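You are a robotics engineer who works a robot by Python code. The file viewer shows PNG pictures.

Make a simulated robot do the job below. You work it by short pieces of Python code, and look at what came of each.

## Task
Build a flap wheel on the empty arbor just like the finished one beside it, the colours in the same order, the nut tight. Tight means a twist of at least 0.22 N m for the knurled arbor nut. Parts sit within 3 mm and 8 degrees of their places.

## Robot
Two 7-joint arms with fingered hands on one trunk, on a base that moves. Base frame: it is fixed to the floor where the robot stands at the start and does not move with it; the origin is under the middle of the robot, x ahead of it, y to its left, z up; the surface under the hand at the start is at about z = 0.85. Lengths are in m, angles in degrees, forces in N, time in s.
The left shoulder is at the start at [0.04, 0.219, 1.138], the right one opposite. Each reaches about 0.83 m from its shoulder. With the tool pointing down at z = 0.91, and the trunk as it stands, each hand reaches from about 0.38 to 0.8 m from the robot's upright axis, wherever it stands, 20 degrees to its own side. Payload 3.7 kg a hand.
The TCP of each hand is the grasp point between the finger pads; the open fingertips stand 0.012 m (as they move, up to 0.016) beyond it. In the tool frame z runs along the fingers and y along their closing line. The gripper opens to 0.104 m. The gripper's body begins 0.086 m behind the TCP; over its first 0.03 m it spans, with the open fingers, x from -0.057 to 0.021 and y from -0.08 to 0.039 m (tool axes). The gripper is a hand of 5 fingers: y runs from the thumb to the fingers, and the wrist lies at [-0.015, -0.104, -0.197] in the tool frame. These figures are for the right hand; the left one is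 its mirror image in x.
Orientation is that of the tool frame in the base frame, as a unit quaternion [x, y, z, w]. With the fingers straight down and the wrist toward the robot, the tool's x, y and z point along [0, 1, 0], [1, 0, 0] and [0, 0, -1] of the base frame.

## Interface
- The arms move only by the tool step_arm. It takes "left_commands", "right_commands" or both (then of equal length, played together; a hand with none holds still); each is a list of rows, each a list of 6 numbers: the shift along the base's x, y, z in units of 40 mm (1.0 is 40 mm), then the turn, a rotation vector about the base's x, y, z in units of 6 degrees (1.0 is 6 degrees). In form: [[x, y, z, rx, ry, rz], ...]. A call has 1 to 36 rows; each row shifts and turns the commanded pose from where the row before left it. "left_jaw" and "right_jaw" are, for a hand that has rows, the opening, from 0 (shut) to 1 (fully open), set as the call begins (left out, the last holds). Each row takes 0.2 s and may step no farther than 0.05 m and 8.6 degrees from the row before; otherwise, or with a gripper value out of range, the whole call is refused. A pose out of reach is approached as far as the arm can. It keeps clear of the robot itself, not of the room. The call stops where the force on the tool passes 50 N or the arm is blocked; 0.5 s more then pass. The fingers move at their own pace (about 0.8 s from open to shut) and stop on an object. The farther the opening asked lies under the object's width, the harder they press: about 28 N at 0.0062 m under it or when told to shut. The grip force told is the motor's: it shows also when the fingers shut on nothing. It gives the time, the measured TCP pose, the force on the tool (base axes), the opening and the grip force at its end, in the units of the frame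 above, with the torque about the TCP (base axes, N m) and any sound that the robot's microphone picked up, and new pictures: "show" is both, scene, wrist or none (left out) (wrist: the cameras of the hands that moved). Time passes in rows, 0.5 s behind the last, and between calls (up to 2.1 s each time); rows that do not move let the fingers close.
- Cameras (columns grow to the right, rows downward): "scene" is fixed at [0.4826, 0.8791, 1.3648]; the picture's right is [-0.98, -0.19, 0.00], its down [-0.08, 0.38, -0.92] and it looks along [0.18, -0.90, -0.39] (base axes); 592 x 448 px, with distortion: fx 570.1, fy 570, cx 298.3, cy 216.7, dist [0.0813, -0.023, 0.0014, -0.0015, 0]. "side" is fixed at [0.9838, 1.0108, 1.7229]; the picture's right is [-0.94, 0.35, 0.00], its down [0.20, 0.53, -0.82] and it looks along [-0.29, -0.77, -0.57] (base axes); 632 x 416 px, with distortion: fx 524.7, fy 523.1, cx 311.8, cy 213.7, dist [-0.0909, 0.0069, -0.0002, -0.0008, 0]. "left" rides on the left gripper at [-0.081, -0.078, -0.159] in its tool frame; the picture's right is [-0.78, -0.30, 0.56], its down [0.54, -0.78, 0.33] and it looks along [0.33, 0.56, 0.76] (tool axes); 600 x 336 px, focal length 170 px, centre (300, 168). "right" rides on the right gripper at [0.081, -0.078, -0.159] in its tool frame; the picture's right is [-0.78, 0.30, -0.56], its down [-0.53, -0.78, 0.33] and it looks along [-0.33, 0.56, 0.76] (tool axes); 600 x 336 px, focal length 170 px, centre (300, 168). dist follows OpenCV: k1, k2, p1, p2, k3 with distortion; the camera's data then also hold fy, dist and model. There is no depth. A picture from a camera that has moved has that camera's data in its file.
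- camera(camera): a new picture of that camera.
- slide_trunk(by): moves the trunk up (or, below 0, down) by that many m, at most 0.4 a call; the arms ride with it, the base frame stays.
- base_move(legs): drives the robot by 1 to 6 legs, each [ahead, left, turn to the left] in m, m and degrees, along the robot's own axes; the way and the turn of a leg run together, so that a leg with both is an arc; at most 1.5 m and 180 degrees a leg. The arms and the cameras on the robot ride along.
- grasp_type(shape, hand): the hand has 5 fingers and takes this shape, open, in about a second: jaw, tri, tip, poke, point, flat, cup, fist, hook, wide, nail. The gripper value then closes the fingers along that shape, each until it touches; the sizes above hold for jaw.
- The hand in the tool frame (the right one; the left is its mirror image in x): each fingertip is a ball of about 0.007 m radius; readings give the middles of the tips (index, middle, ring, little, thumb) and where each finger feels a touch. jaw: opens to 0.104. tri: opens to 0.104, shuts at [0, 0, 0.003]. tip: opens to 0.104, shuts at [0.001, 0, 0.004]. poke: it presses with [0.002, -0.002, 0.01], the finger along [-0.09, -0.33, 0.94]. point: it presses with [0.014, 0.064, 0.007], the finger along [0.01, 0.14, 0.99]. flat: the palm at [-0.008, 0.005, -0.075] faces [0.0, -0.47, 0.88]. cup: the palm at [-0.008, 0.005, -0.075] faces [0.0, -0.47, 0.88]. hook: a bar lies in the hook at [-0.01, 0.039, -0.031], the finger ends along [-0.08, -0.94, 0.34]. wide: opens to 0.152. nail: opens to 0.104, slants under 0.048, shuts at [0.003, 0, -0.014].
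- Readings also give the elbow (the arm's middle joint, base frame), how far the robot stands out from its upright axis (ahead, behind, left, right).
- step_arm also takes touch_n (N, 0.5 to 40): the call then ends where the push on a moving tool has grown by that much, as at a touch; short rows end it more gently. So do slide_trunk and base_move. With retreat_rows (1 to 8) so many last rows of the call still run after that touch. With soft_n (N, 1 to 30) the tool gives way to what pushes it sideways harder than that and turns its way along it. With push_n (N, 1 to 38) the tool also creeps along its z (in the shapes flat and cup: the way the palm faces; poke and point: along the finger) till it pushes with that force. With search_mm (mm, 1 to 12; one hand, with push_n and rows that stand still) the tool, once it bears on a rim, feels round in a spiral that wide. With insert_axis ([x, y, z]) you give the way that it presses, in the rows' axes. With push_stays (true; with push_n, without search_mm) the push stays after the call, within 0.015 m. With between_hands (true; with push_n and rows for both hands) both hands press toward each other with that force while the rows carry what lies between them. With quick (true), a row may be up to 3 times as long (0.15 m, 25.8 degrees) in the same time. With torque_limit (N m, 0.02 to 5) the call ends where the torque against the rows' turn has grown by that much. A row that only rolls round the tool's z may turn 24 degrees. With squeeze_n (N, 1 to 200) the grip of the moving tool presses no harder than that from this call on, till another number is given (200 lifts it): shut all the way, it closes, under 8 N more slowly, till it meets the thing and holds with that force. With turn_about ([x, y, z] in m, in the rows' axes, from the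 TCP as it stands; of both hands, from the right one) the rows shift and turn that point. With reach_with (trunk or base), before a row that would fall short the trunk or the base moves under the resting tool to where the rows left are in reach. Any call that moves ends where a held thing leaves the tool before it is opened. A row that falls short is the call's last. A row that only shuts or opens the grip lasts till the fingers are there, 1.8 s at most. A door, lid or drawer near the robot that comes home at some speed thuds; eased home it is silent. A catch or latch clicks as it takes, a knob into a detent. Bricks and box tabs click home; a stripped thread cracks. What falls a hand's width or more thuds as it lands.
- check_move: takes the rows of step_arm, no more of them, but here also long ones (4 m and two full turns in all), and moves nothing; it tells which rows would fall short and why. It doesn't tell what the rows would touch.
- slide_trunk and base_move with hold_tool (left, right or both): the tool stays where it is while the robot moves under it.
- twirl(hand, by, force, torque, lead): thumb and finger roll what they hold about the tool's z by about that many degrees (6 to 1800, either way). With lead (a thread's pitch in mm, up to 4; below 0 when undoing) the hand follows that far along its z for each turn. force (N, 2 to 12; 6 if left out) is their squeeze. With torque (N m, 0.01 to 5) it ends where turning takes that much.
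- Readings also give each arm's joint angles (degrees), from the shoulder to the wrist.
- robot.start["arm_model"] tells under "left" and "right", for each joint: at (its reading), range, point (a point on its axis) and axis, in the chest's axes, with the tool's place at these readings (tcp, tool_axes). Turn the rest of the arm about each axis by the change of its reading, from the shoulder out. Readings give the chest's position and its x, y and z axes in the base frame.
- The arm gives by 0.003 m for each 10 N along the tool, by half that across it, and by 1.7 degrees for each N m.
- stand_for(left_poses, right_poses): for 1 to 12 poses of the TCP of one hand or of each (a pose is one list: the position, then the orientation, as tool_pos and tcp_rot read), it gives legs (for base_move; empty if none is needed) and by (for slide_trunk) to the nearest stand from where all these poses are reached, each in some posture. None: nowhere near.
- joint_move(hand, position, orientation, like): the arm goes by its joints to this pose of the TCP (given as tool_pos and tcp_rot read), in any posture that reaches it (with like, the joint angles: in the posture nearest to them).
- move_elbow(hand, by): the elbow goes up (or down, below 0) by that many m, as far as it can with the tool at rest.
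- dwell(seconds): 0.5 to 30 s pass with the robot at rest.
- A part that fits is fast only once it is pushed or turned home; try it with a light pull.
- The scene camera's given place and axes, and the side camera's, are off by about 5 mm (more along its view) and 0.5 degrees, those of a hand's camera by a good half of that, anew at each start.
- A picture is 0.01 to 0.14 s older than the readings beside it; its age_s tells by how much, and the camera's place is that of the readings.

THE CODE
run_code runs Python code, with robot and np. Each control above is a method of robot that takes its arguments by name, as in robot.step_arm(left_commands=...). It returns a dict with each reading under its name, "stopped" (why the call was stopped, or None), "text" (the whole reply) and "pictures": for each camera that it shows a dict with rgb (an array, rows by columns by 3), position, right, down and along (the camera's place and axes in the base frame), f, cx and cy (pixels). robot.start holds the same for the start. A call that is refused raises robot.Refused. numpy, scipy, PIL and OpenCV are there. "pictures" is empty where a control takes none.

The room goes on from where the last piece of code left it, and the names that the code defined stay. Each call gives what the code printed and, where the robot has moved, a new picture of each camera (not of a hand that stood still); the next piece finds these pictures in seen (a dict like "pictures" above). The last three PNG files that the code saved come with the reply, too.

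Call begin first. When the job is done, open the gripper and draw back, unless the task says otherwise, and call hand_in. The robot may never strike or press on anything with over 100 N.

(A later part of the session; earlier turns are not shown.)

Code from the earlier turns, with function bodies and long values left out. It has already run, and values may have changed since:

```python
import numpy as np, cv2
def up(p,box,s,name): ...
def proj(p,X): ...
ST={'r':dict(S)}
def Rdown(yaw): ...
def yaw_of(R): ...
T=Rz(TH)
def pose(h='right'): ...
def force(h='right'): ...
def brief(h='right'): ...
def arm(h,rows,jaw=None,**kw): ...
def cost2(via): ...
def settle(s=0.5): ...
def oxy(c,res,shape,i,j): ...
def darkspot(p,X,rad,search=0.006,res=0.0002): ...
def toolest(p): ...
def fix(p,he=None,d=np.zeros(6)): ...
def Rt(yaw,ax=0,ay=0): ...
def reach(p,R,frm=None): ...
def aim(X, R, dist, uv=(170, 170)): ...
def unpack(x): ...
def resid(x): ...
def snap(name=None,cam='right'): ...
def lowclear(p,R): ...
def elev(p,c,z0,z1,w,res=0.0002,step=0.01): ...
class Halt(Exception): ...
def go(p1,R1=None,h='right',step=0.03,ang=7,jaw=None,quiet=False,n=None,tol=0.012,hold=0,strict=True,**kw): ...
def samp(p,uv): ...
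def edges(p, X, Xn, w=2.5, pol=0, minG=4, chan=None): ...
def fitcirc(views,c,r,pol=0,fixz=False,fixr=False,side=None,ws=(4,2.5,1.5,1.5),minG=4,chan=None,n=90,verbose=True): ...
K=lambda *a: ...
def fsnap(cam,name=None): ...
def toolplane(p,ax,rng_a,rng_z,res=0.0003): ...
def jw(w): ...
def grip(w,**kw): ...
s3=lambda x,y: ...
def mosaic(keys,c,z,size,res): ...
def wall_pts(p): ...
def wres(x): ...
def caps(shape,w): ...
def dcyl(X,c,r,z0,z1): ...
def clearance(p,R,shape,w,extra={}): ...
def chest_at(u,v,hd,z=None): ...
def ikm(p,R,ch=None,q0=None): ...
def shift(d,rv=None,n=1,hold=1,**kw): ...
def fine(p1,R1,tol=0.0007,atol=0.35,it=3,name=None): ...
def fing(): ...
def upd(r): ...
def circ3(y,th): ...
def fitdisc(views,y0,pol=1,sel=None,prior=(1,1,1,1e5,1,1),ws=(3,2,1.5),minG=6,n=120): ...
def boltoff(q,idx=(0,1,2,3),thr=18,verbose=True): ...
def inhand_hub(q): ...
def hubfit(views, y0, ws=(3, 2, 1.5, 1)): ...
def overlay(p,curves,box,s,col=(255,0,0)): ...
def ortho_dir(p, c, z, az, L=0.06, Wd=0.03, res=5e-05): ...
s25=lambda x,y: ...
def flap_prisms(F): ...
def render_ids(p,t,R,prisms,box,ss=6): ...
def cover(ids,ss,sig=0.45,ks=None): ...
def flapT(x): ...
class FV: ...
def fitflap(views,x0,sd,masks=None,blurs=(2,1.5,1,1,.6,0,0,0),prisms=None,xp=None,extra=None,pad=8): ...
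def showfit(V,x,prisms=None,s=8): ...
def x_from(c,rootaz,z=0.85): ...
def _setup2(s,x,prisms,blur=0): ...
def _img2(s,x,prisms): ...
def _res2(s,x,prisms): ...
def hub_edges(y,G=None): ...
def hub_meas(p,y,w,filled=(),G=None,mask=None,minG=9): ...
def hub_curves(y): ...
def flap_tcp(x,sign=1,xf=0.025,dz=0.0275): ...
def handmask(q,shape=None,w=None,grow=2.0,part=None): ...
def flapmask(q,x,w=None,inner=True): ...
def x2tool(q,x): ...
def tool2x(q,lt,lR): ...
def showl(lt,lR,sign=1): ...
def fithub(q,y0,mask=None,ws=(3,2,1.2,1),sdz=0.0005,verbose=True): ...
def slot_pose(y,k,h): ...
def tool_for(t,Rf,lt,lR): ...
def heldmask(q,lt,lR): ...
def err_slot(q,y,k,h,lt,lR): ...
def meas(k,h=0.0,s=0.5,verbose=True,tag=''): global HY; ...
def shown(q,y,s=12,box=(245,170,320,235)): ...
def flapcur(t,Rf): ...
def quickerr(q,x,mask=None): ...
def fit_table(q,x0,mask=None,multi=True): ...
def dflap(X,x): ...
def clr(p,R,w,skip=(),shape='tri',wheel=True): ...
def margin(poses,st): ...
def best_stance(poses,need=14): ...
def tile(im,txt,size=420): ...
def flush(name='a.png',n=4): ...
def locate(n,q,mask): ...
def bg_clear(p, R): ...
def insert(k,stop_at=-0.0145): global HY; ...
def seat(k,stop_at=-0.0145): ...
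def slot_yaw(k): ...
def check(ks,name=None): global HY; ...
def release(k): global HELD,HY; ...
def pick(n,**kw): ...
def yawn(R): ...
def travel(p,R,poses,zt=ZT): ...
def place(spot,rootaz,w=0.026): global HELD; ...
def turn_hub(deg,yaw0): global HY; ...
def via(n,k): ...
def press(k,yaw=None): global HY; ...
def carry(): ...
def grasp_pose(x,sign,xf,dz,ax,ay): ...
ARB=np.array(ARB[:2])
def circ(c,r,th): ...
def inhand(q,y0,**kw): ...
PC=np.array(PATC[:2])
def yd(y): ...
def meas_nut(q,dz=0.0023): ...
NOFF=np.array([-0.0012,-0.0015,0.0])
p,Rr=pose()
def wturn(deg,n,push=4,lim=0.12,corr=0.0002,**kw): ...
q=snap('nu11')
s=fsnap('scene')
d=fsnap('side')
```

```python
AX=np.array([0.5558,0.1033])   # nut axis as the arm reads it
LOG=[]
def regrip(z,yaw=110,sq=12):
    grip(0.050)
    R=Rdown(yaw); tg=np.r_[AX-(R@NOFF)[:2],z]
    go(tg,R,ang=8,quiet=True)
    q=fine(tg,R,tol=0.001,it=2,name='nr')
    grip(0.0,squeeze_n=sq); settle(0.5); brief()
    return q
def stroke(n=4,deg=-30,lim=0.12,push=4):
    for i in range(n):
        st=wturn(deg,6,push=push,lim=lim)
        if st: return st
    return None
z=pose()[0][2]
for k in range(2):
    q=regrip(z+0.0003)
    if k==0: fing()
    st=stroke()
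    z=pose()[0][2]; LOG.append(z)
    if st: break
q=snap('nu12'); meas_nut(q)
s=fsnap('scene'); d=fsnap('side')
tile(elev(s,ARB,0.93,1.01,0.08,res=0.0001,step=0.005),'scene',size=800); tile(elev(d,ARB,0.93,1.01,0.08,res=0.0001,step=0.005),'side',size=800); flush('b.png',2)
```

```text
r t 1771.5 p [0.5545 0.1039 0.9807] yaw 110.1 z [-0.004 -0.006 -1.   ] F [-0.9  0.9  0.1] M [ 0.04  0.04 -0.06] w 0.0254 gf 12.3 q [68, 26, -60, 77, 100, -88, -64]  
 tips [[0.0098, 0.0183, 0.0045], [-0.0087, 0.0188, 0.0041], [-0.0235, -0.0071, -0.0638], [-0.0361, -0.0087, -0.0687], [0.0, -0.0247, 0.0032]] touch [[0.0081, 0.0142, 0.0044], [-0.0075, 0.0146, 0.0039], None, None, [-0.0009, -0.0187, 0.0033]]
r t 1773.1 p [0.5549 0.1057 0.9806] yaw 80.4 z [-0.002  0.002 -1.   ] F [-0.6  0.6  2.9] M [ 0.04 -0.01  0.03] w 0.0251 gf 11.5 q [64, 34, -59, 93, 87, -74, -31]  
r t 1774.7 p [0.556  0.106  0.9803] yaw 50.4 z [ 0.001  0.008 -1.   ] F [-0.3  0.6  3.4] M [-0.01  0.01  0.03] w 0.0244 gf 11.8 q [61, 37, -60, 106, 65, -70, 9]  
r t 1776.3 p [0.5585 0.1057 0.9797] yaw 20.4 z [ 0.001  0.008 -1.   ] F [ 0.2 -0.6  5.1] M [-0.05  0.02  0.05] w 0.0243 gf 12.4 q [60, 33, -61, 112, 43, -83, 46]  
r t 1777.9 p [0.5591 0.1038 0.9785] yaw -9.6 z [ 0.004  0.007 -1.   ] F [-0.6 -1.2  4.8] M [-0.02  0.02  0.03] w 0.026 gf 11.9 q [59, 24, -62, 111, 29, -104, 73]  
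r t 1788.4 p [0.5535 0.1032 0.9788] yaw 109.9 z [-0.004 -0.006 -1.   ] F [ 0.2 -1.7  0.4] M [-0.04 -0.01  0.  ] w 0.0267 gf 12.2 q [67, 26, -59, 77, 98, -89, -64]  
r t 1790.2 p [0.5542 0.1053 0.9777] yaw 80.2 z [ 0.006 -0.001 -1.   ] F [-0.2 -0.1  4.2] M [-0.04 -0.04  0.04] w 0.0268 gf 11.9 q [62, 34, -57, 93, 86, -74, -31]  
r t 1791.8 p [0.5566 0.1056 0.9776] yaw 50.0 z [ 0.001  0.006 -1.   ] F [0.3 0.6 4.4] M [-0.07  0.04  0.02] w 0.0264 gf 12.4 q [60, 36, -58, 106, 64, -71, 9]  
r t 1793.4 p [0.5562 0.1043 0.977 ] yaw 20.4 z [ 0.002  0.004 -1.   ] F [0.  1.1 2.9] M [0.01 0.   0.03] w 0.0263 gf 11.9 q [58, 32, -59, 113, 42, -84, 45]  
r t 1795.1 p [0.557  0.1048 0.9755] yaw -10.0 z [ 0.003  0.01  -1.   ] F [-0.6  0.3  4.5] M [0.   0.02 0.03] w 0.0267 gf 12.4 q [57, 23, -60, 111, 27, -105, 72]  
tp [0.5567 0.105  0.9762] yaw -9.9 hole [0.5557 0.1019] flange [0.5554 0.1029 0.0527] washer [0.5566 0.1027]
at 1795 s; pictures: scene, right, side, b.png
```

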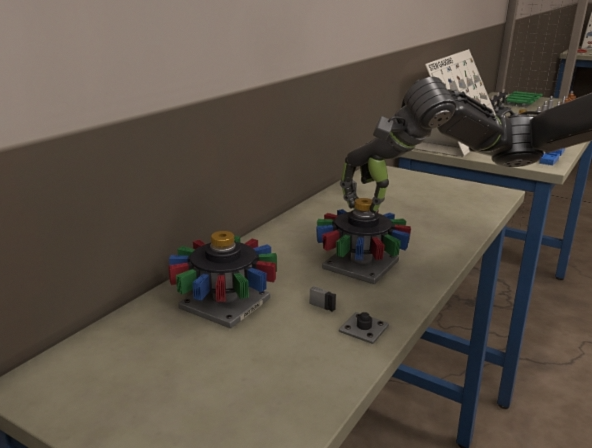

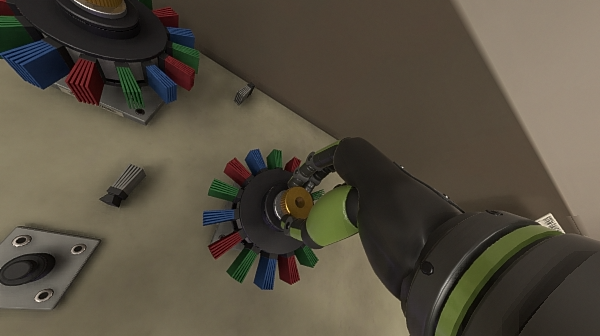

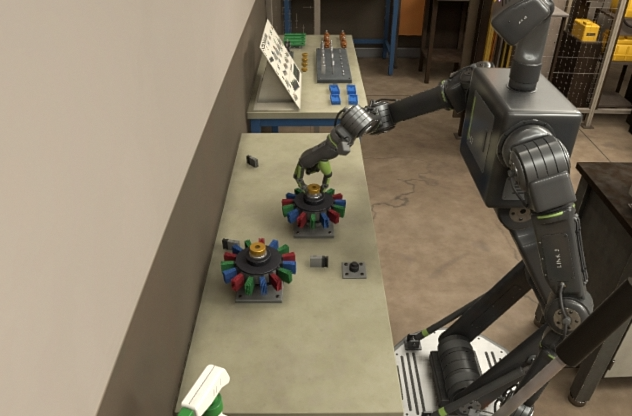

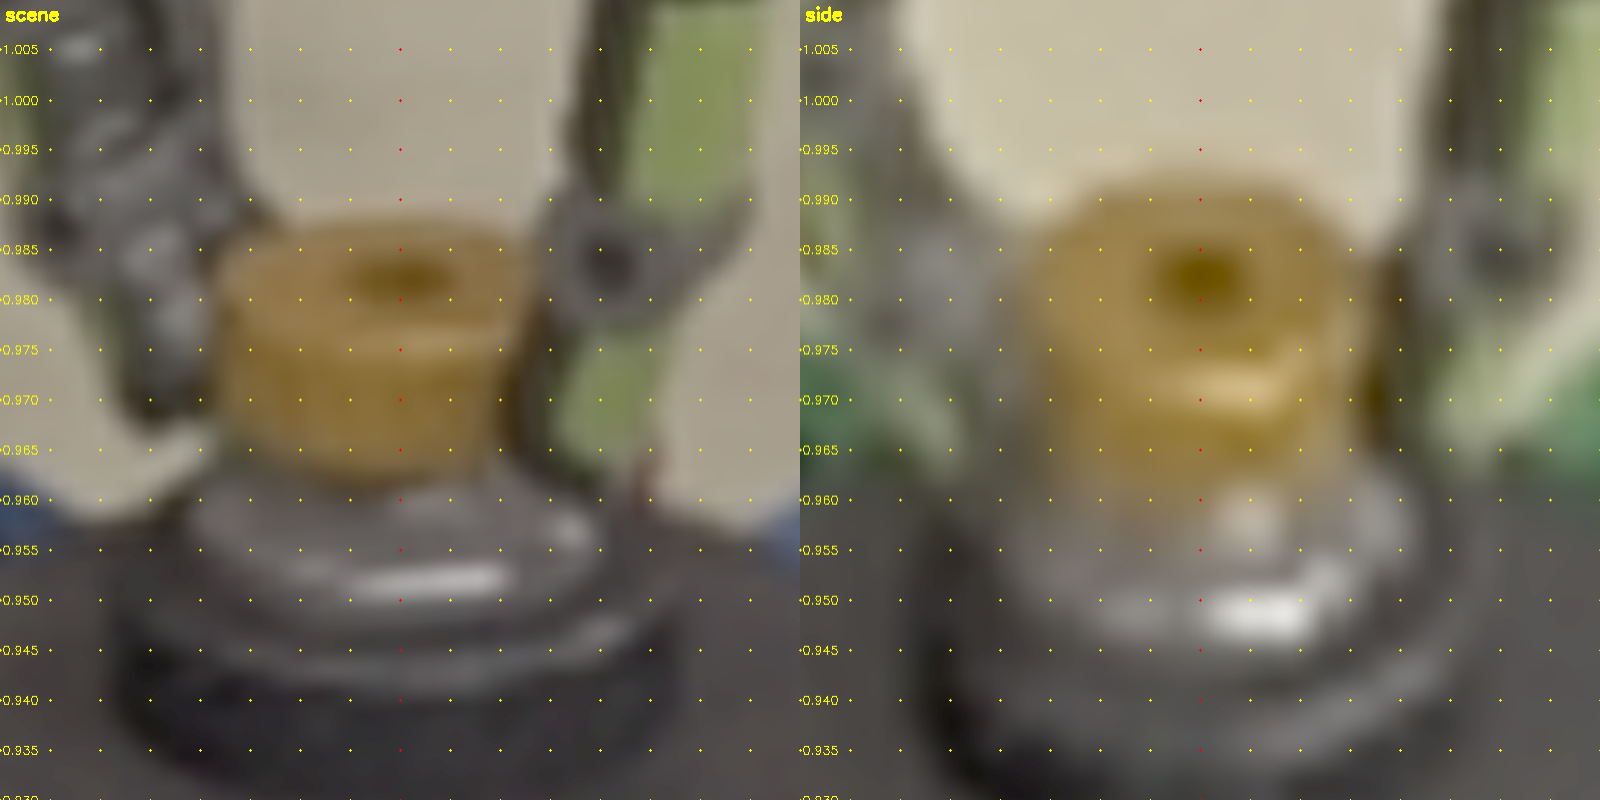

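```python
def nut_z(cam,c=None,z0=0.972,z1=0.990):
    c=ARB if c is None else c
    d=np.array(cam['position'])[:2]-c; d/=np.linalg.norm(d); e=np.array([-d[1],d[0]])
    ss,zz=np.meshgrid(np.arange(-0.008,0.00801,0.0002),np.arange(z0,z1,0.0001))
    X=np.stack([c[0]+ss*e[0],c[1]+ss*e[1],zz],-1).reshape(-1,3)
    uv=proj(cam,X).reshape(ss.shape+(2,)).astype(np.float32)
    import cv2
    im=cv2.remap(cam['rgb'].astype(np.float32),uv[...,0],uv[...,1],cv2.INTER_CUBIC)
    g=cv2.GaussianBlur(im[...,0]+im[...,1],(0,0),6)
    yel=(im[...,0]-im[...,2])>0.35*im[...,0]
    from scipy import ndimage as ni
    # hole = local darkness against ring 4.5 mm above and below
    k=42
    sc=np.full(g.shape,-1e9); sc[k:-k]=np.minimum(g[:-2*k],g[2*k:])-g[k:-k]
    sc[~yel]=-1e9; sc[:,:25]=-1e9; sc[:,-25:]=-1e9
    i,j=np.unravel_index(np.argmax(sc),sc.shape)
    col=g[:,max(j-8,0):j+9].mean(1); a=max(i-35,0); b=min(i+36,len(col))
    w=np.clip(min(col[a],col[b-1])-col[a:b],0,None)
    return float((zz[a:b,0]*w).sum()/w.sum())
print('ours',nut_z(s,z0=0.968,z1=0.992),nut_z(d,z0=0.968,z1=0.992),'pattern',nut_z(s,PC,0.965,0.988),nut_z(d,PC,0.965,0.988))
def stroke(n=4,deg=-30,lim=0.12,push=0):
    for i in range(n):
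        st=wturn(deg,5,push=push,lim=lim)
        if st: return st
    return None
def height():
    s=fsnap('scene'); d=fsnap('side')
    a,b=nut_z(s,z0=0.965,z1=0.992),nut_z(d,z0=0.965,z1=0.992); print('nut top',round(a,4),round(b,4)); return (a+b)/2,s,d
zt,s,d=height()
for k in range(3):
    q=regrip(zt-0.0015)
    st=stroke()
    if st: break
    zt,s,d=height()
tile(elev(s,ARB,0.93,1.01,0.08,res=0.0001,step=0.005),'scene',size=800); tile(elev(s,PC,0.93,1.01,0.08,res=0.0001,step=0.005),'pattern',size=800); flush('b.png',2)
```

```text
ours 0.9819412505496632 0.9820130652697604 pattern 0.975642768834722 0.9753767294234983
nut top 0.9819 0.9819
r t 1805.5 p [0.5553 0.1039 0.9796] yaw 110.2 z [ 0.001  0.003 -1.   ] F [ 0.4 -2.3  0.5] M [ 0.   -0.04  0.  ] w 0.0254 gf 12.1 q [66, 26, -57, 77, 98, -90, -64]  
r t 1807.5 p [0.5551 0.1039 0.9803] yaw 80.6 z [-0.002 -0.    -1.   ] F [-0.1  0.3 -2.6] M [-0.    0.01  0.03] w 0.0249 gf 12.4 q [63, 34, -57, 93, 86, -75, -31]  
r t 1808.9 p [0.5571 0.1037 0.9817] yaw 50.2 z [-0.002  0.002 -1.   ] F [-1.1  0.7 -0.6] M [0.03 0.   0.04] w 0.0249 gf 11.8 q [60, 37, -58, 106, 64, -71, 9]  
r t 1810.5 p [0.5571 0.1045 0.9796] yaw 19.9 z [ 0.001 -0.003 -1.   ] F [-2.4 -0.5 -0.9] M [-0.01  0.01  0.01] w 0.0249 gf 12.2 q [60, 33, -61, 113, 42, -84, 46]  
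r t 1811.9 p [0.5576 0.1047 0.9807] yaw -9.6 z [ 0.003  0.003 -1.   ] F [-2.   0.7 -0.1] M [-0.04  0.02  0.03] w 0.0249 gf 12.2 q [59, 24, -62, 112, 29, -104, 73]  
nut top 0.9814 0.9812
r t 1822.3 p [0.5554 0.1038 0.9778] yaw 110.0 z [ 0.001 -0.002 -1.   ] F [ 0.3 -2.1 -1. ] M [-0.03  0.01 -0.01] w 0.0278 gf 12.0 q [67, 26, -59, 77, 98, -88, -64]  
r t 1824.1 p [0.5563 0.1033 0.9799] yaw 80.4 z [ 0.001 -0.006 -1.   ] F [ 0.8  0.8 -1.1] M [0.04 0.01 0.04] w 0.0264 gf 11.4 q [64, 34, -59, 93, 87, -74, -31]  
r t 1825.6 p [0.5564 0.1048 0.9797] yaw 50.0 z [-0.001 -0.006 -1.   ] F [-0.7 -2.2 -2.7] M [-0.01 -0.    0.  ] w 0.0265 gf 12.1 q [63, 37, -62, 106, 65, -69, 10]  
r t 1827.0 p [0.5573 0.1039 0.98  ] yaw 20.1 z [-0.004 -0.005 -1.   ] F [ 0.5 -0.  -5. ] M [ 0.01 -0.01  0.03] w 0.0267 gf 11.8 q [62, 34, -63, 113, 44, -83, 47]  
r t 1828.3 p [0.5578 0.1036 0.9801] yaw -10.0 z [-0.007 -0.002 -1.   ] F [-1.7  1.  -3.4] M [-0.01  0.01  0.05] w 0.0249 gf 11.4 q [61, 24, -64, 111, 31, -104, 74]  
nut top 0.9809 0.9806
r t 1837.9 p [0.5541 0.1041 0.9794] yaw 110.0 z [ 0.004 -0.005 -1.   ] F [ 0.1 -2.3  0.3] M [-0.03 -0.   -0.01] w 0.0266 gf 12.5 q [68, 26, -60, 78, 99, -88, -64]  
r t 1839.3 p [0.5556 0.1048 0.9789] yaw 80.1 z [-0.002 -0.004 -1.   ] F [-0.5 -2.2  0.1] M [-0.04 -0.01 -0.01] w 0.0263 gf 11.8 q [65, 34, -60, 93, 88, -73, -30]  
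r t 1840.7 p [0.5572 0.1051 0.9798] yaw 49.9 z [-0.004 -0.001 -1.   ] F [ 0.2  0.2 -3.4] M [-0.02  0.    0.03] w 0.0271 gf 12.1 q [64, 38, -63, 106, 66, -68, 11]  
r t 1842.7 p [0.5576 0.1047 0.9799] yaw 20.0 z [-0.005 -0.002 -1.   ] F [-1.6  0.3  0.6] M [-0.03  0.03  0.  ] w 0.026 gf 12.1 q [62, 34, -64, 112, 44, -82, 48]  
r t 1844.0 p [0.558  0.1046 0.98  ] yaw -10.1 z [-0.002  0.004 -1.   ] F [ 0.8  1.  -0.2] M [-0.02  0.    0.02] w 0.0257 gf 11.3 q [62, 25, -66, 112, 32, -103, 76]  
nut top 0.9802 0.9802
at 1844 s; pictures: scene, side, b.png
```

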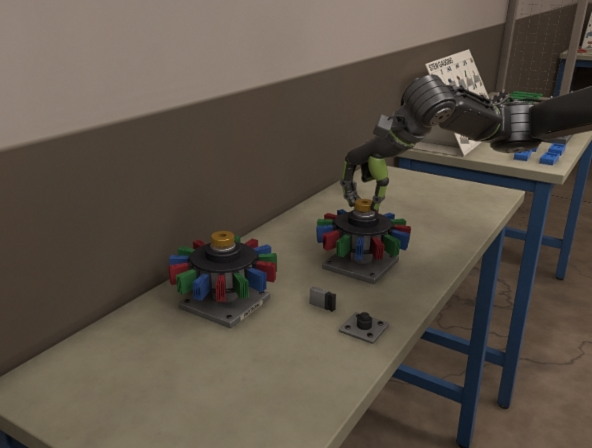

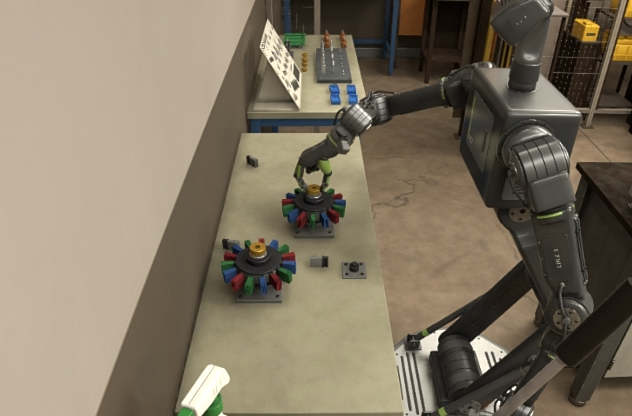

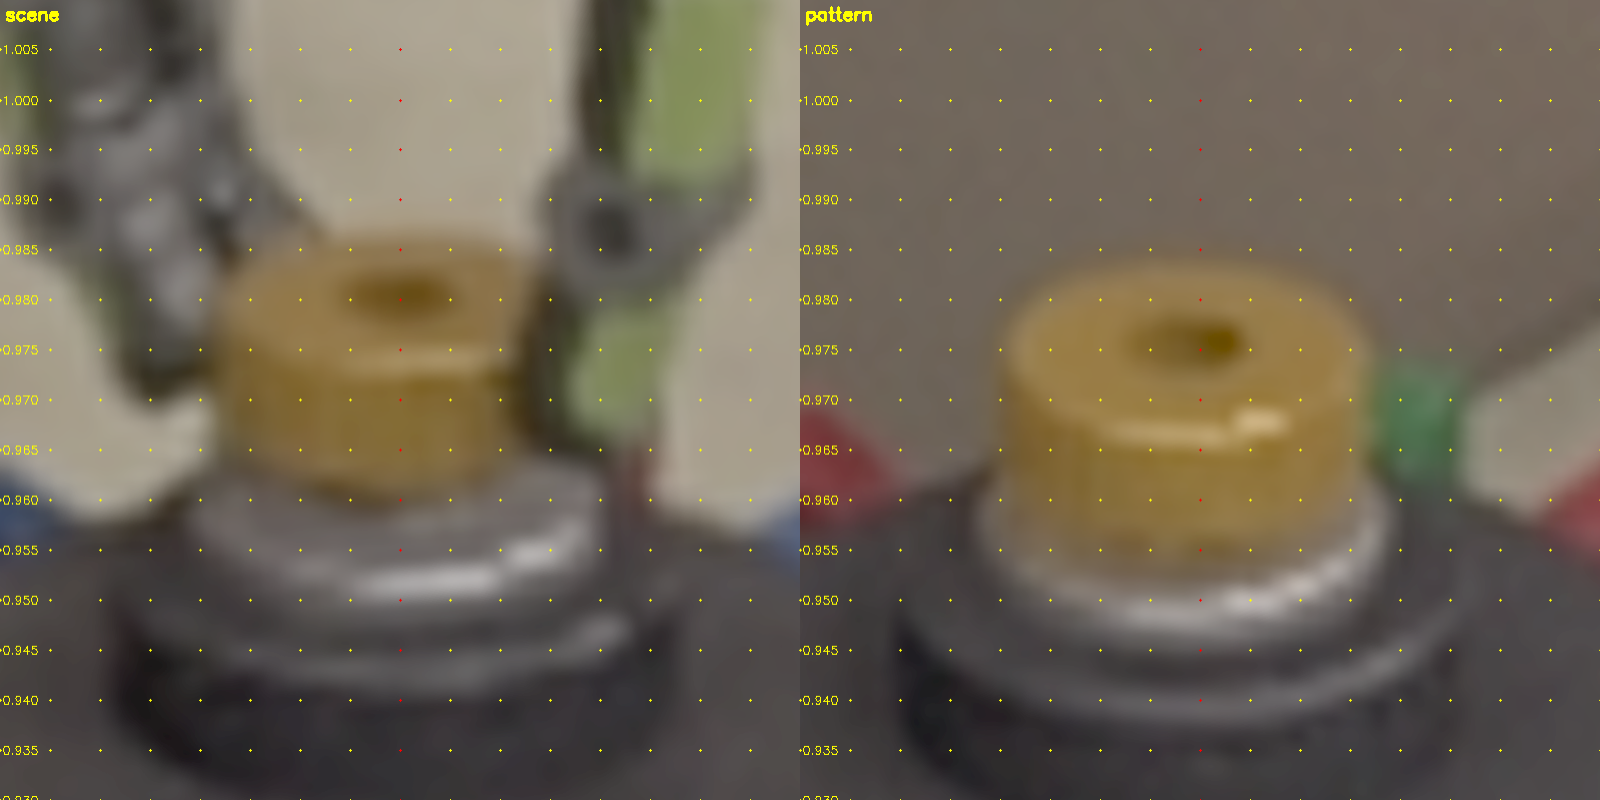

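```python
def wturn(deg,n,push=0,lim=0.12,corr=0.0002,**kw):
    p,Rr=pose(); F,M=force()
    d=np.clip(F*corr,-0.0015,0.0015)*(np.abs(F)>1.5); d[2]+=deg/360*0.00175
    ta=(T@(Rr@NOFF)).tolist()
    k=dict(turn_about=ta,**kw)
    if lim: k['torque_limit']=lim
    if push: k['push_n']=push
    shift(d,rv=[0,0,deg],n=n,hold=1,**k)
    brief()
    if ST['r'].get('stopped'): return ST['r'].get('stopped')
    if lim and force()[1][2]>lim+0.02: return 'torque'
for k in range(5):
    q=regrip(zt-0.002)
    st=stroke()
    if st: print(st); break
    zt,s,d=height()
s=fsnap('scene')
tile(elev(s,ARB,0.93,1.01,0.08,res=0.0001,step=0.005),'scene',size=800); tile(elev(s,PC,0.93,1.01,0.08,res=0.0001,step=0.005),'pattern',size=800); flush('b.png',2)
```

```text
r t 1855.3 p [0.5554 0.1032 0.9777] yaw 110.0 z [ 0.001 -0.004 -1.   ] F [ 1.3 -1.3 -0.1] M [ 0.04 -0.02 -0.02] w 0.0276 gf 8.8 q [69, 27, -62, 78, 101, -86, -64]  
r t 1856.8 p [0.5557 0.1035 0.9775] yaw 79.8 z [ 0.004 -0.004 -1.   ] F [-1.5 -1.2  0.2] M [-0.02  0.06  0.01] w 0.0264 gf 10.2 q [65, 35, -62, 93, 88, -71, -30]  
r t 1858.3 p [0.554  0.1045 0.9769] yaw 49.9 z [-0.005 -0.003 -1.   ] F [-2.2 -0.8  0.1] M [-0.02  0.    0.04] w 0.0276 gf 12.1 q [64, 38, -64, 106, 66, -68, 12]  
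r t 1859.7 p [0.5547 0.1049 0.9774] yaw 19.9 z [-0.002 -0.004 -1.   ] F [ 0.6 -0.5  0.1] M [0.03 0.   0.01] w 0.0272 gf 11.2 q [64, 35, -66, 113, 45, -81, 50]  
r t 1861.4 p [0.5562 0.1045 0.978 ] yaw -10.1 z [-0.008 -0.001 -1.   ] F [-1.8  2.4  0. ] M [ 0.   -0.04  0.02] w 0.0272 gf 12.3 q [63, 26, -67, 111, 33, -103, 77]  
nut top 0.9798 0.9796
r t 1871.2 p [0.5542 0.1038 0.9778] yaw 110.2 z [ 0.003 -0.001 -1.   ] F [ 0.5 -1.  -0.6] M [-0.01 -0.03  0.02] w 0.0266 gf 11.8 q [69, 27, -63, 77, 101, -86, -65]  
r t 1872.6 p [0.554  0.1041 0.9768] yaw 80.3 z [-0.002 -0.    -1.   ] F [-0.4 -3.1 -0.2] M [0.01 0.   0.06] w 0.0264 gf 11.7 q [67, 35, -64, 93, 90, -70, -30]  
r t 1874.0 p [0.5568 0.1054 0.9761] yaw 50.0 z [ 0.002 -0.    -1.   ] F [-3.2  0.1 -0.6] M [ 0.03 -0.01  0.05] w 0.0262 gf 12.0 q [66, 39, -67, 106, 67, -65, 12]  
r t 1875.4 p [0.5571 0.105  0.9764] yaw 19.9 z [ 0.004  0.    -1.   ] F [-0.7 -1.1 -0.3] M [-0.02  0.    0.05] w 0.0263 gf 12.2 q [64, 35, -68, 113, 45, -80, 50]  
r t 1877.1 p [0.5575 0.1034 0.9775] yaw -9.6 z [-0.002  0.001 -1.   ] F [-1.4 -1.5 -1.4] M [-0.03  0.03  0.04] w 0.0264 gf 11.8 q [65, 26, -69, 111, 34, -101, 78]  
nut top 0.9792 0.9791
r t 1887.4 p [0.555  0.1043 0.9768] yaw 110.2 z [ 0.004 -0.005 -1.   ] F [-1.1  0.4  0.1] M [0.01 0.03 0.02] w 0.0259 gf 8.6 q [70, 27, -65, 77, 102, -85, -65]  
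r t 1888.8 p [0.555  0.1061 0.9764] yaw 80.2 z [-0.001 -0.006 -1.   ] F [ 0.3 -0.4 -0.9] M [ 0.04 -0.01  0.01] w 0.026 gf 9.7 q [68, 36, -66, 93, 90, -69, -30]  
r t 1890.1 p [0.5562 0.1058 0.9764] yaw 49.9 z [-0.006 -0.001 -1.   ] F [ 2.2 -0.5  1.1] M [ 0.01 -0.01  0.06] w 0.0259 gf 12.3 q [68, 39, -69, 106, 68, -64, 13]  
r t 1891.5 p [0.5573 0.1042 0.9764] yaw 20.1 z [-0.004  0.002 -1.   ] F [ 2.9 -2.5 -0.3] M [-0.01  0.01  0.04] w 0.0258 gf 11.8 q [66, 36, -70, 112, 46, -79, 51]  
r t 1892.8 p [0.5578 0.1024 0.9763] yaw -9.8 z [-0.003 -0.    -1.   ] F [ 0.2 -3.3 -0.8] M [-0.04  0.01  0.01] w 0.0266 gf 12.5 q [66, 27, -71, 111, 35, -100, 80]  
nut top 0.9786 0.9785
r t 1902.5 p [0.5547 0.1033 0.9767] yaw 110.4 z [ 0.003 -0.007 -1.   ] F [0.6 1.6 0.4] M [-0.01 -0.   -0.02] w 0.0291 gf 8.4 q [72, 28, -67, 77, 104, -84, -66]  
r t 1904.8 p [0.5544 0.1043 0.9778] yaw 80.2 z [ 0.004 -0.002 -1.   ] F [-1.5 -1.2 -1.4] M [-0.02  0.    0.05] w 0.029 gf 11.9 q [70, 37, -69, 93, 92, -67, -31]  
r t 1906.2 p [0.5545 0.1046 0.9776] yaw 50.0 z [ 0.001 -0.008 -1.   ] F [ 0.1  1.  -0.4] M [ 0.02 -0.06  0.01] w 0.0293 gf 8.2 q [69, 40, -71, 106, 68, -64, 13]  
r t 1907.5 p [0.5558 0.1032 0.9783] yaw 20.2 z [-0.003 -0.001 -1.   ] F [1.3 0.4 0.7] M [0.   0.   0.02] w 0.0274 gf 8.8 q [68, 36, -72, 113, 47, -78, 52]  
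r t 1909.1 p [0.5566 0.1043 0.9775] yaw -9.7 z [ 0.002 -0.004 -1.   ] F [ 0.2 -0.5 -1.2] M [ 0.01 -0.06  0.02] w 0.0283 gf 8.9 q [68, 27, -73, 111, 36, -100, 81]  
nut top 0.9781 0.9783
r t 1917.5 p [0.5549 0.1027 0.9764] yaw 110.1 z [-0.003 -0.003 -1.   ] F [-1.1 -1.  -0.2] M [0.04 0.04 0.02] w 0.0273 gf 11.8 q [72, 28, -68, 77, 105, -83, -66]  
r t 1918.9 p [0.5538 0.1036 0.9766] yaw 80.0 z [-0.006 -0.001 -1.   ] F [ 0.3  0.  -0.5] M [ 0.03 -0.01  0.05] w 0.0266 gf 12.5 q [71, 37, -70, 93, 93, -66, -30]  
r t 1920.2 p [0.5554 0.1037 0.9756] yaw 50.0 z [-0.009 -0.003 -1.   ] F [-2.2  1.1 -0.4] M [0.02 0.02 0.04] w 0.027 gf 12.4 q [71, 40, -74, 106, 69, -61, 14]  
r t 1921.5 p [0.5567 0.1048 0.9751] yaw 19.7 z [-0.006  0.005 -1.   ] F [-1.5  2.6 -0.4] M [ 0.03 -0.02  0.03] w 0.0274 gf 12.2 q [70, 37, -74, 113, 47, -76, 54]  
r t 1922.8 p [0.5568 0.1034 0.9751] yaw -10.2 z [-0.003  0.005 -1.   ] F [-1.6  0.9  0.2] M [-0.03 -0.02  0.01] w 0.0273 gf 12.3 q [70, 28, -75, 111, 38, -98, 83]  
nut top 0.9777 0.9776
at 1923 s; pictures: scene, right, side, b.png
```

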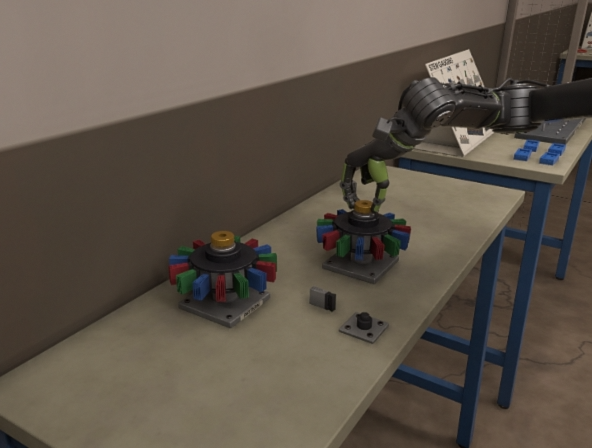

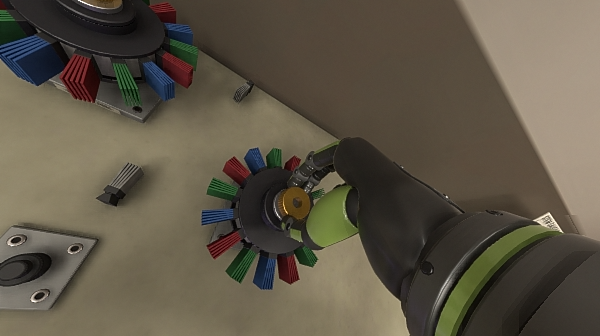

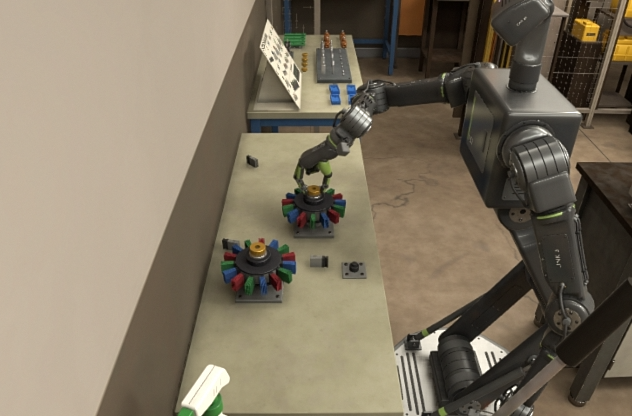

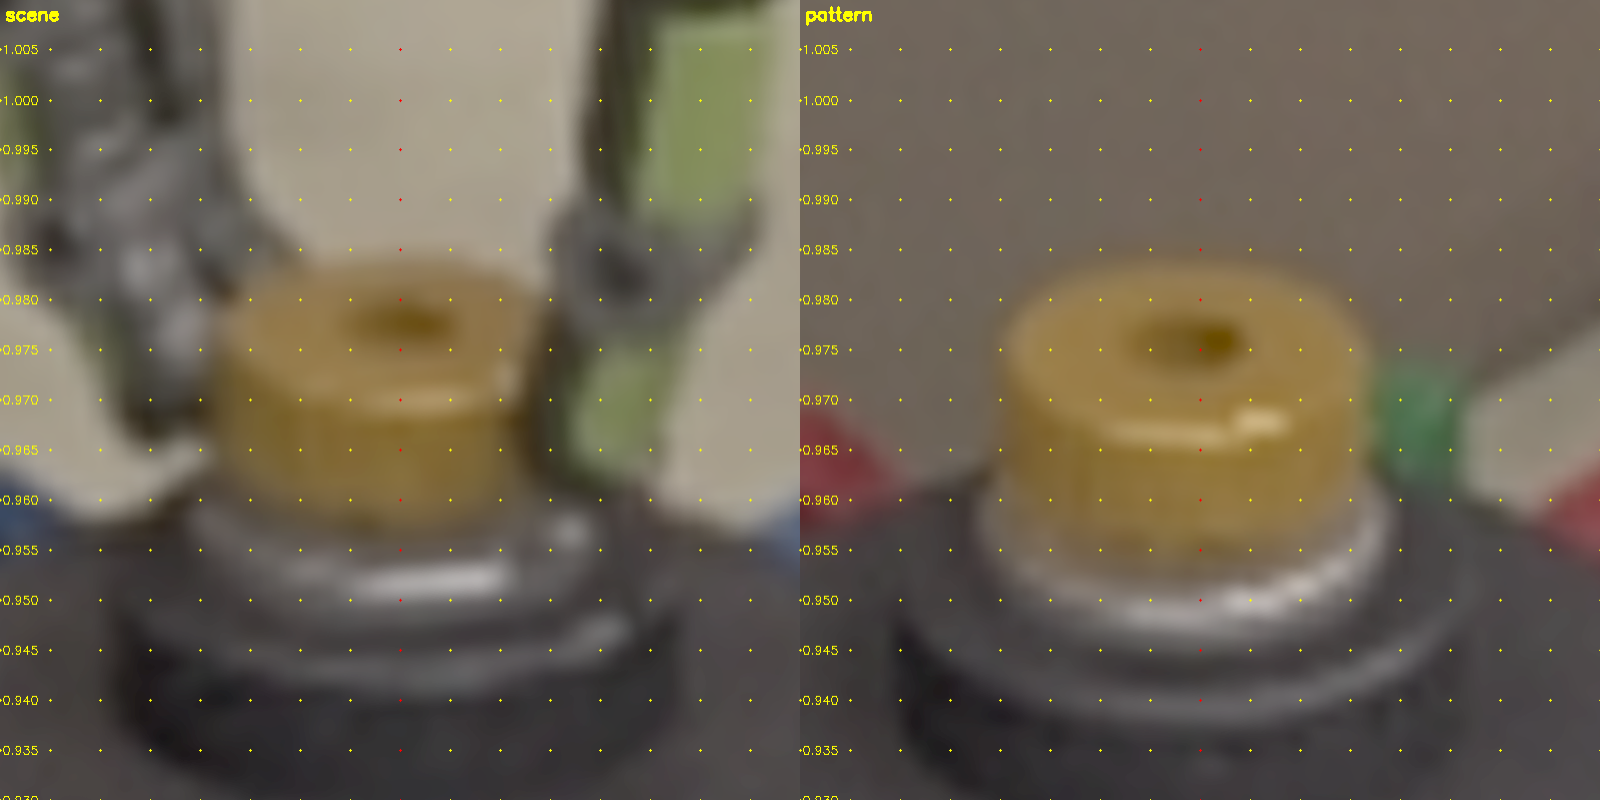

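```python
def stroke(n=4,deg=-27,lim=0.12,rows=9):
    for i in range(n):
        st=wturn(deg,rows,lim=lim)
        if st: return st
    return None
for k in range(4):
    q=regrip(zt-0.0015,sq=16)
    st=stroke()
    if st: print(st); break
    zt,s,d=height()
settle(0.8); brief(); fing(); print(ST['r']['text'][-900:])
s=fsnap('scene')
tile(elev(s,ARB,0.93,1.01,0.08,res=0.0001,step=0.005),'scene',size=800); tile(elev(s,PC,0.93,1.01,0.08,res=0.0001,step=0.005),'pattern',size=800); flush('b.png',2)
```

```text
r t 1933.0 p [0.554  0.1039 0.974 ] yaw 109.9 z [ 0.001 -0.004 -1.   ] F [-0.1 -2.   0.5] M [-0.01  0.01  0.03] w 0.0286 gf 16.2 q [74, 29, -71, 77, 107, -82, -66]  
r t 1935.2 p [0.5534 0.1037 0.9755] yaw 83.3 z [ 0.001  0.004 -1.   ] F [ 0.5 -1.5  0.9] M [0.03 0.03 0.04] w 0.0286 gf 16.0 q [72, 37, -72, 92, 96, -66, -35]  
r t 1937.3 p [0.5551 0.1032 0.9751] yaw 56.3 z [ 0.  0. -1.] F [0.2 1.7 0.4] M [0.01 0.   0.04] w 0.0283 gf 16.1 q [73, 41, -76, 104, 75, -59, 5]  
r t 1939.4 p [0.5558 0.1033 0.9755] yaw 29.1 z [ 0.004  0.001 -1.   ] F [0.4 1.4 0. ] M [-0.   -0.05  0.02] w 0.0279 gf 15.6 q [71, 39, -76, 112, 52, -69, 44]  
r t 1941.5 p [0.5563 0.1032 0.9755] yaw 2.1 z [ 0.003 -0.002 -1.   ] F [0.5 1.  0.8] M [ 0.01 -0.02  0.  ] w 0.0275 gf 15.7 q [71, 32, -77, 113, 40, -89, 73]  
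nut top 0.9769 0.9771
r t 1952.1 p [0.5536 0.1045 0.9756] yaw 110.1 z [ 0.002 -0.006 -1.   ] F [ 1.1 -0.9  0.7] M [-0.03  0.01 -0.04] w 0.027 gf 16.1 q [74, 29, -72, 78, 107, -81, -66]  
r t 1954.9 p [0.5521 0.1054 0.9767] yaw 84.2 z [-0.004 -0.001 -1.   ] F [-1.6 -1.8  0. ] M [-0.02 -0.01  0.12] w 0.0266 gf 16.0 q [73, 37, -73, 91, 97, -66, -36] STOP stopped in row 10 (right hand): the torque grew by the amount asked; the commanded pose is now the measured one
stopped in row 10 (right hand): the torque grew by the amount asked; the commanded pose is now the measured one
r t 1955.7 p [0.5523 0.1054 0.9768] yaw 84.4 z [-0.004 -0.003 -1.   ] F [-0.8 -2.6 -0.7] M [ 0.   -0.01  0.19] w 0.0257 gf 16.1 q [73, 36, -73, 91, 97, -66, -36]  
 tips [[0.0088, 0.0175, 0.0039], [-0.0075, 0.02, 0.0038], [-0.025, -0.0045, -0.0655], [-0.0364, -0.0059, -0.0709], [-0.0007, -0.0243, 0.003]] touch [[0.007, 0.0135, 0.0039], [-0.0072, 0.0154, 0.0038], None, None, [-0.0004, -0.0188, 0.0037]]
w: [0.2059, 0.485, 0.9426]
right_tool_pos: [0.5539, -0.0966, 0.9768]
right_tcp_rot: [0.228, 0.974, -0.001, -0.002]
right_force: [-1.7, -2.1, -0.7]
right_mean force: [-2.08, -1.01, 0.12]
right_moment: [0.0, -0.01, 0.19]
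right_width: 0.0257
right_finger_force: 16.1
right_shape: tri
right_fingertips: [[0.0088, 0.0175, 0.0039], [-0.0075, 0.02, 0.0038], [-0.025, -0.0045, -0.0655], [-0.0364, -0.0059, -0.0709], [-0.0007, -0.0243, 0.003]]
right_touch: [[0.007, 0.0135, 0.0039], [-0.0072, 0.0154, 0.0038], -, -, [-0.0004, -0.0188, 0.0037]]
right_joint angles: [72.9, 36.5, -73.3, 91.1, 97.4, -65.7, -36.2]
right_elbow: [0.2615, -0.3305, 1.1456]
trunk travel left (down, up): [-0.456, 0.016]
robot x, y, heading: [0.1244, 0.1452, -21.1]
stands out: [0.551, 0.302, 0.447, 0.466]
chest position: [0.1263, 0.1432, 1.2186]
chest axes: [[0.9333, -0.3592, -0.0006], [0.3592, 0.9333, -0.0002], [0.0006, 0.0, 1.0]]
at 1956 s; pictures: scene, right, side, b.png
```

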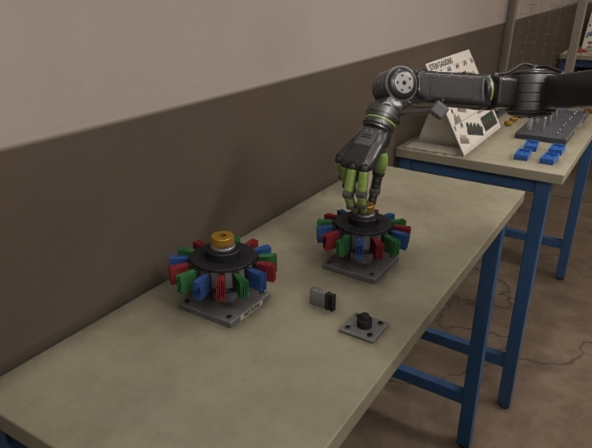

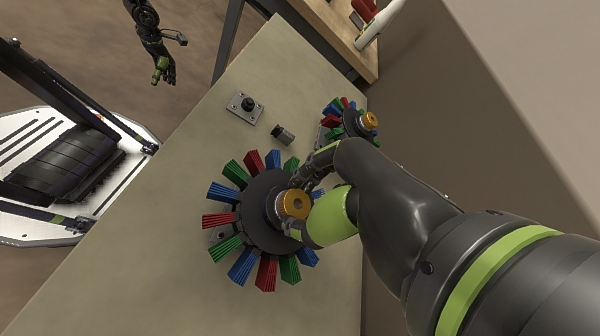

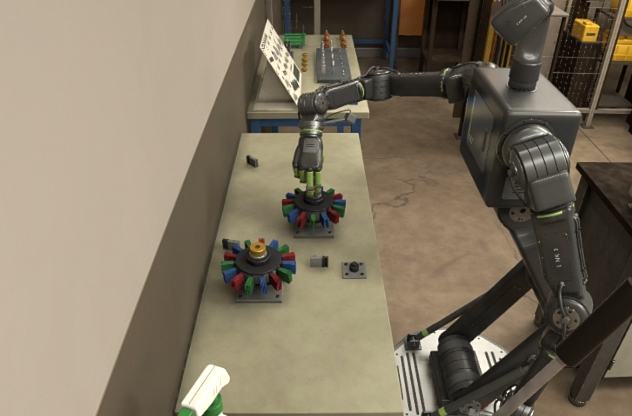

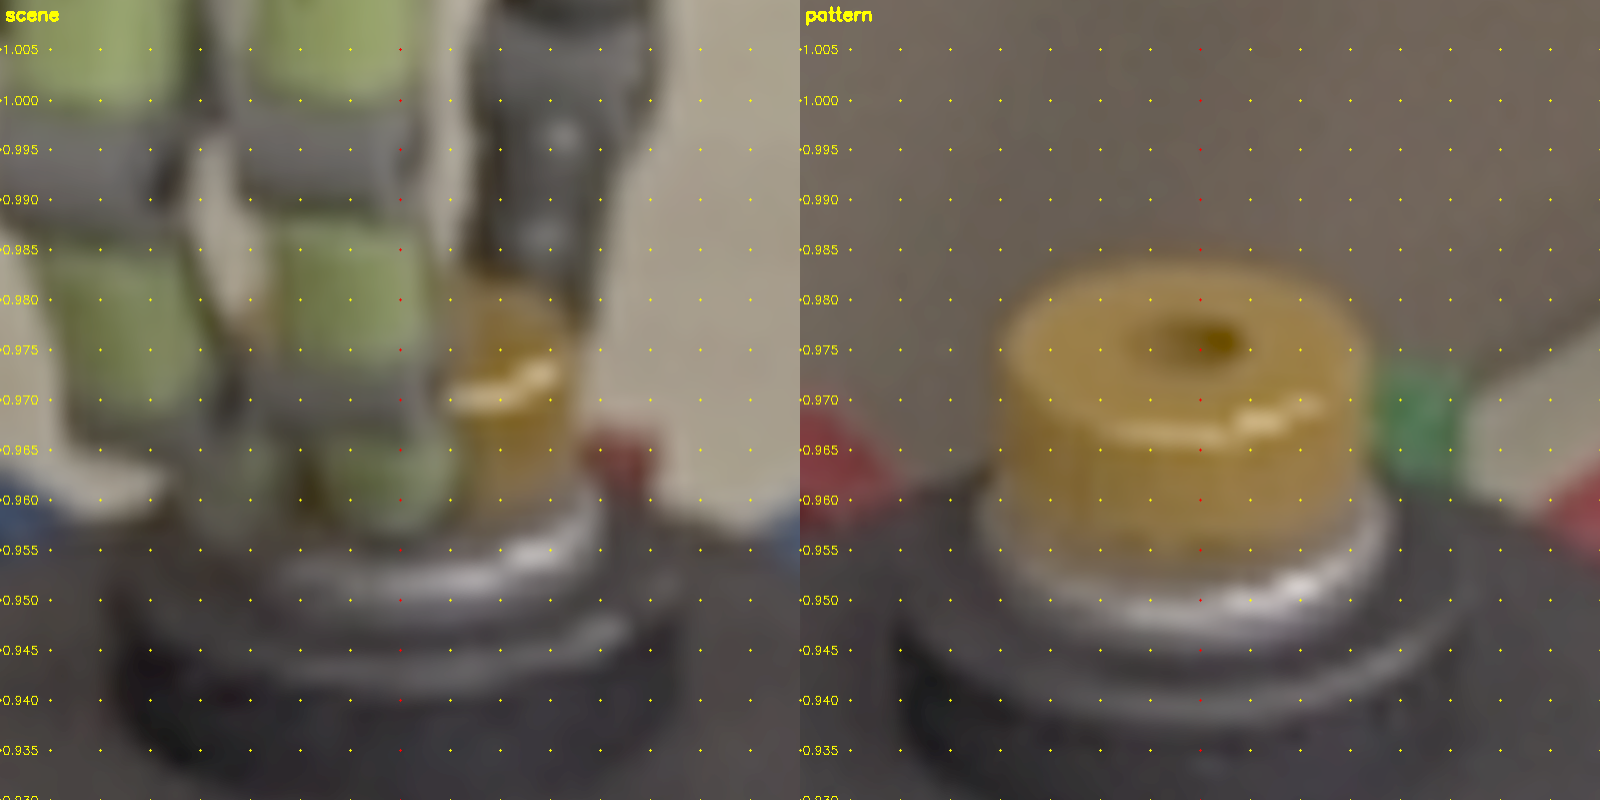

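```python
def mz(n=5):
    v=[];Fs=[]
    for i in range(n):
        settle(0.5); F,M=force(); p,Rr=pose()
        off=Rr@NOFF                      # moment about the nut's axis
        v.append(M[2]-(off[0]*F[1]-off[1]*F[0])); Fs.append(F)
    return float(np.mean(v)),np.mean(Fs,0)
print('before',mz())
grip(0.0,squeeze_n=28); settle(0.5); brief(); fing()
m,F=mz(); print('gripped',round(m,3),F)
hist=[]
for i in range(6):
    wturn(-2,2,lim=None,corr=0.0001)
    m,F=mz(4); y=yaw_of(pose()[1]); hist.append((y,m)); print('   yaw %.1f torque %.3f'%(y,m),F, ST['r'].get('sound'))
    if m>0.33: break
fing()
q=snap('nu13'); up(q,(250,165,330,245),12,'a.png')
```

```text
before (0.17491350773911213, array([-0.705 , -1.6989, -0.18  ]))
r t 1959.4 p [0.5522 0.1053 0.9768] yaw 84.4 z [-0.004 -0.001 -1.   ] F [-1.  -2.6  0.3] M [-0.03  0.04  0.18] w 0.0216 gf 28.0 q [73, 36, -73, 91, 98, -66, -36]  
 tips [[0.0088, 0.0175, 0.0039], [-0.0095, 0.0188, 0.0038], [-0.025, -0.0045, -0.0655], [-0.0364, -0.0059, -0.0709], [0.0011, -0.0227, 0.0034]] touch [[0.0065, 0.0133, 0.0043], [-0.0073, 0.0152, 0.0043], None, None, [-0.0003, -0.0188, 0.0034]]
gripped 0.152 [-1.1565 -1.8053  0.06  ]
r t 1963.1 p [0.5521 0.1051 0.9768] yaw 82.6 z [-0.008 -0.001 -1.   ] F [-1.5  1.6  0.8] M [0.05 0.02 0.2 ] w 0.0216 gf 27.9 q [73, 37, -73, 92, 97, -65, -34]  
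   yaw 82.6 torque 0.190 [-1.8684  0.6303 -0.15  ] None
r t 1965.8 p [0.5521 0.105  0.9769] yaw 80.6 z [-0.006  0.001 -1.   ] F [-2.7  0.4  1.1] M [0.03 0.   0.2 ] w 0.0215 gf 28.3 q [73, 38, -74, 93, 95, -64, -31]  
   yaw 80.4 torque 0.195 [-2.1827 -1.2256 -0.075 ] None
r t 1968.5 p [0.5521 0.1051 0.977 ] yaw 78.4 z [-0.004 -0.004 -1.   ] F [-3.1  2.3  0.5] M [0.08 0.03 0.22] w 0.0214 gf 28.0 q [73, 38, -74, 94, 94, -63, -28]  
   yaw 78.4 torque 0.239 [-2.8616  1.1369 -0.35  ] None
r t 1971.2 p [0.5519 0.1052 0.977 ] yaw 76.6 z [-0.006 -0.    -1.   ] F [-2.2  1.6 -0.3] M [ 0.08 -0.    0.21] w 0.0214 gf 27.7 q [73, 38, -74, 95, 93, -62, -26]  
   yaw 76.6 torque 0.225 [-1.2636  2.1416 -0.175 ] None
r t 1973.9 p [0.5536 0.1051 0.9771] yaw 74.7 z [-0.004 -0.    -1.   ] F [-0.9  1.4  1.7] M [ 0.07 -0.03  0.26] w 0.0209 gf 28.2 q [73, 39, -74, 96, 91, -62, -23]  
   yaw 74.7 torque 0.248 [-0.5759  0.9583  2.15  ] None
r t 1976.6 p [0.554  0.1057 0.975 ] yaw 73.0 z [-0.002  0.006 -1.   ] F [-2.1  0.8 -0.2] M [ 0.04 -0.04  0.33] w 0.0207 gf 28.2 q [73, 39, -74, 97, 90, -61, -21]  
   yaw 72.9 torque 0.293 [-2.1164  1.4987  0.3   ] None
 tips [[0.0087, 0.0173, 0.0038], [-0.008, 0.0198, 0.0036], [-0.025, -0.0045, -0.0655], [-0.0364, -0.0059, -0.0709], [0.0005, -0.0227, 0.0037]] touch [[0.008, 0.0139, 0.0039], [-0.0079, 0.016, 0.0041], None, None, [0.0007, -0.0184, 0.0031]]
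at 1979 s; pictures: scene, right, side, a.png
```

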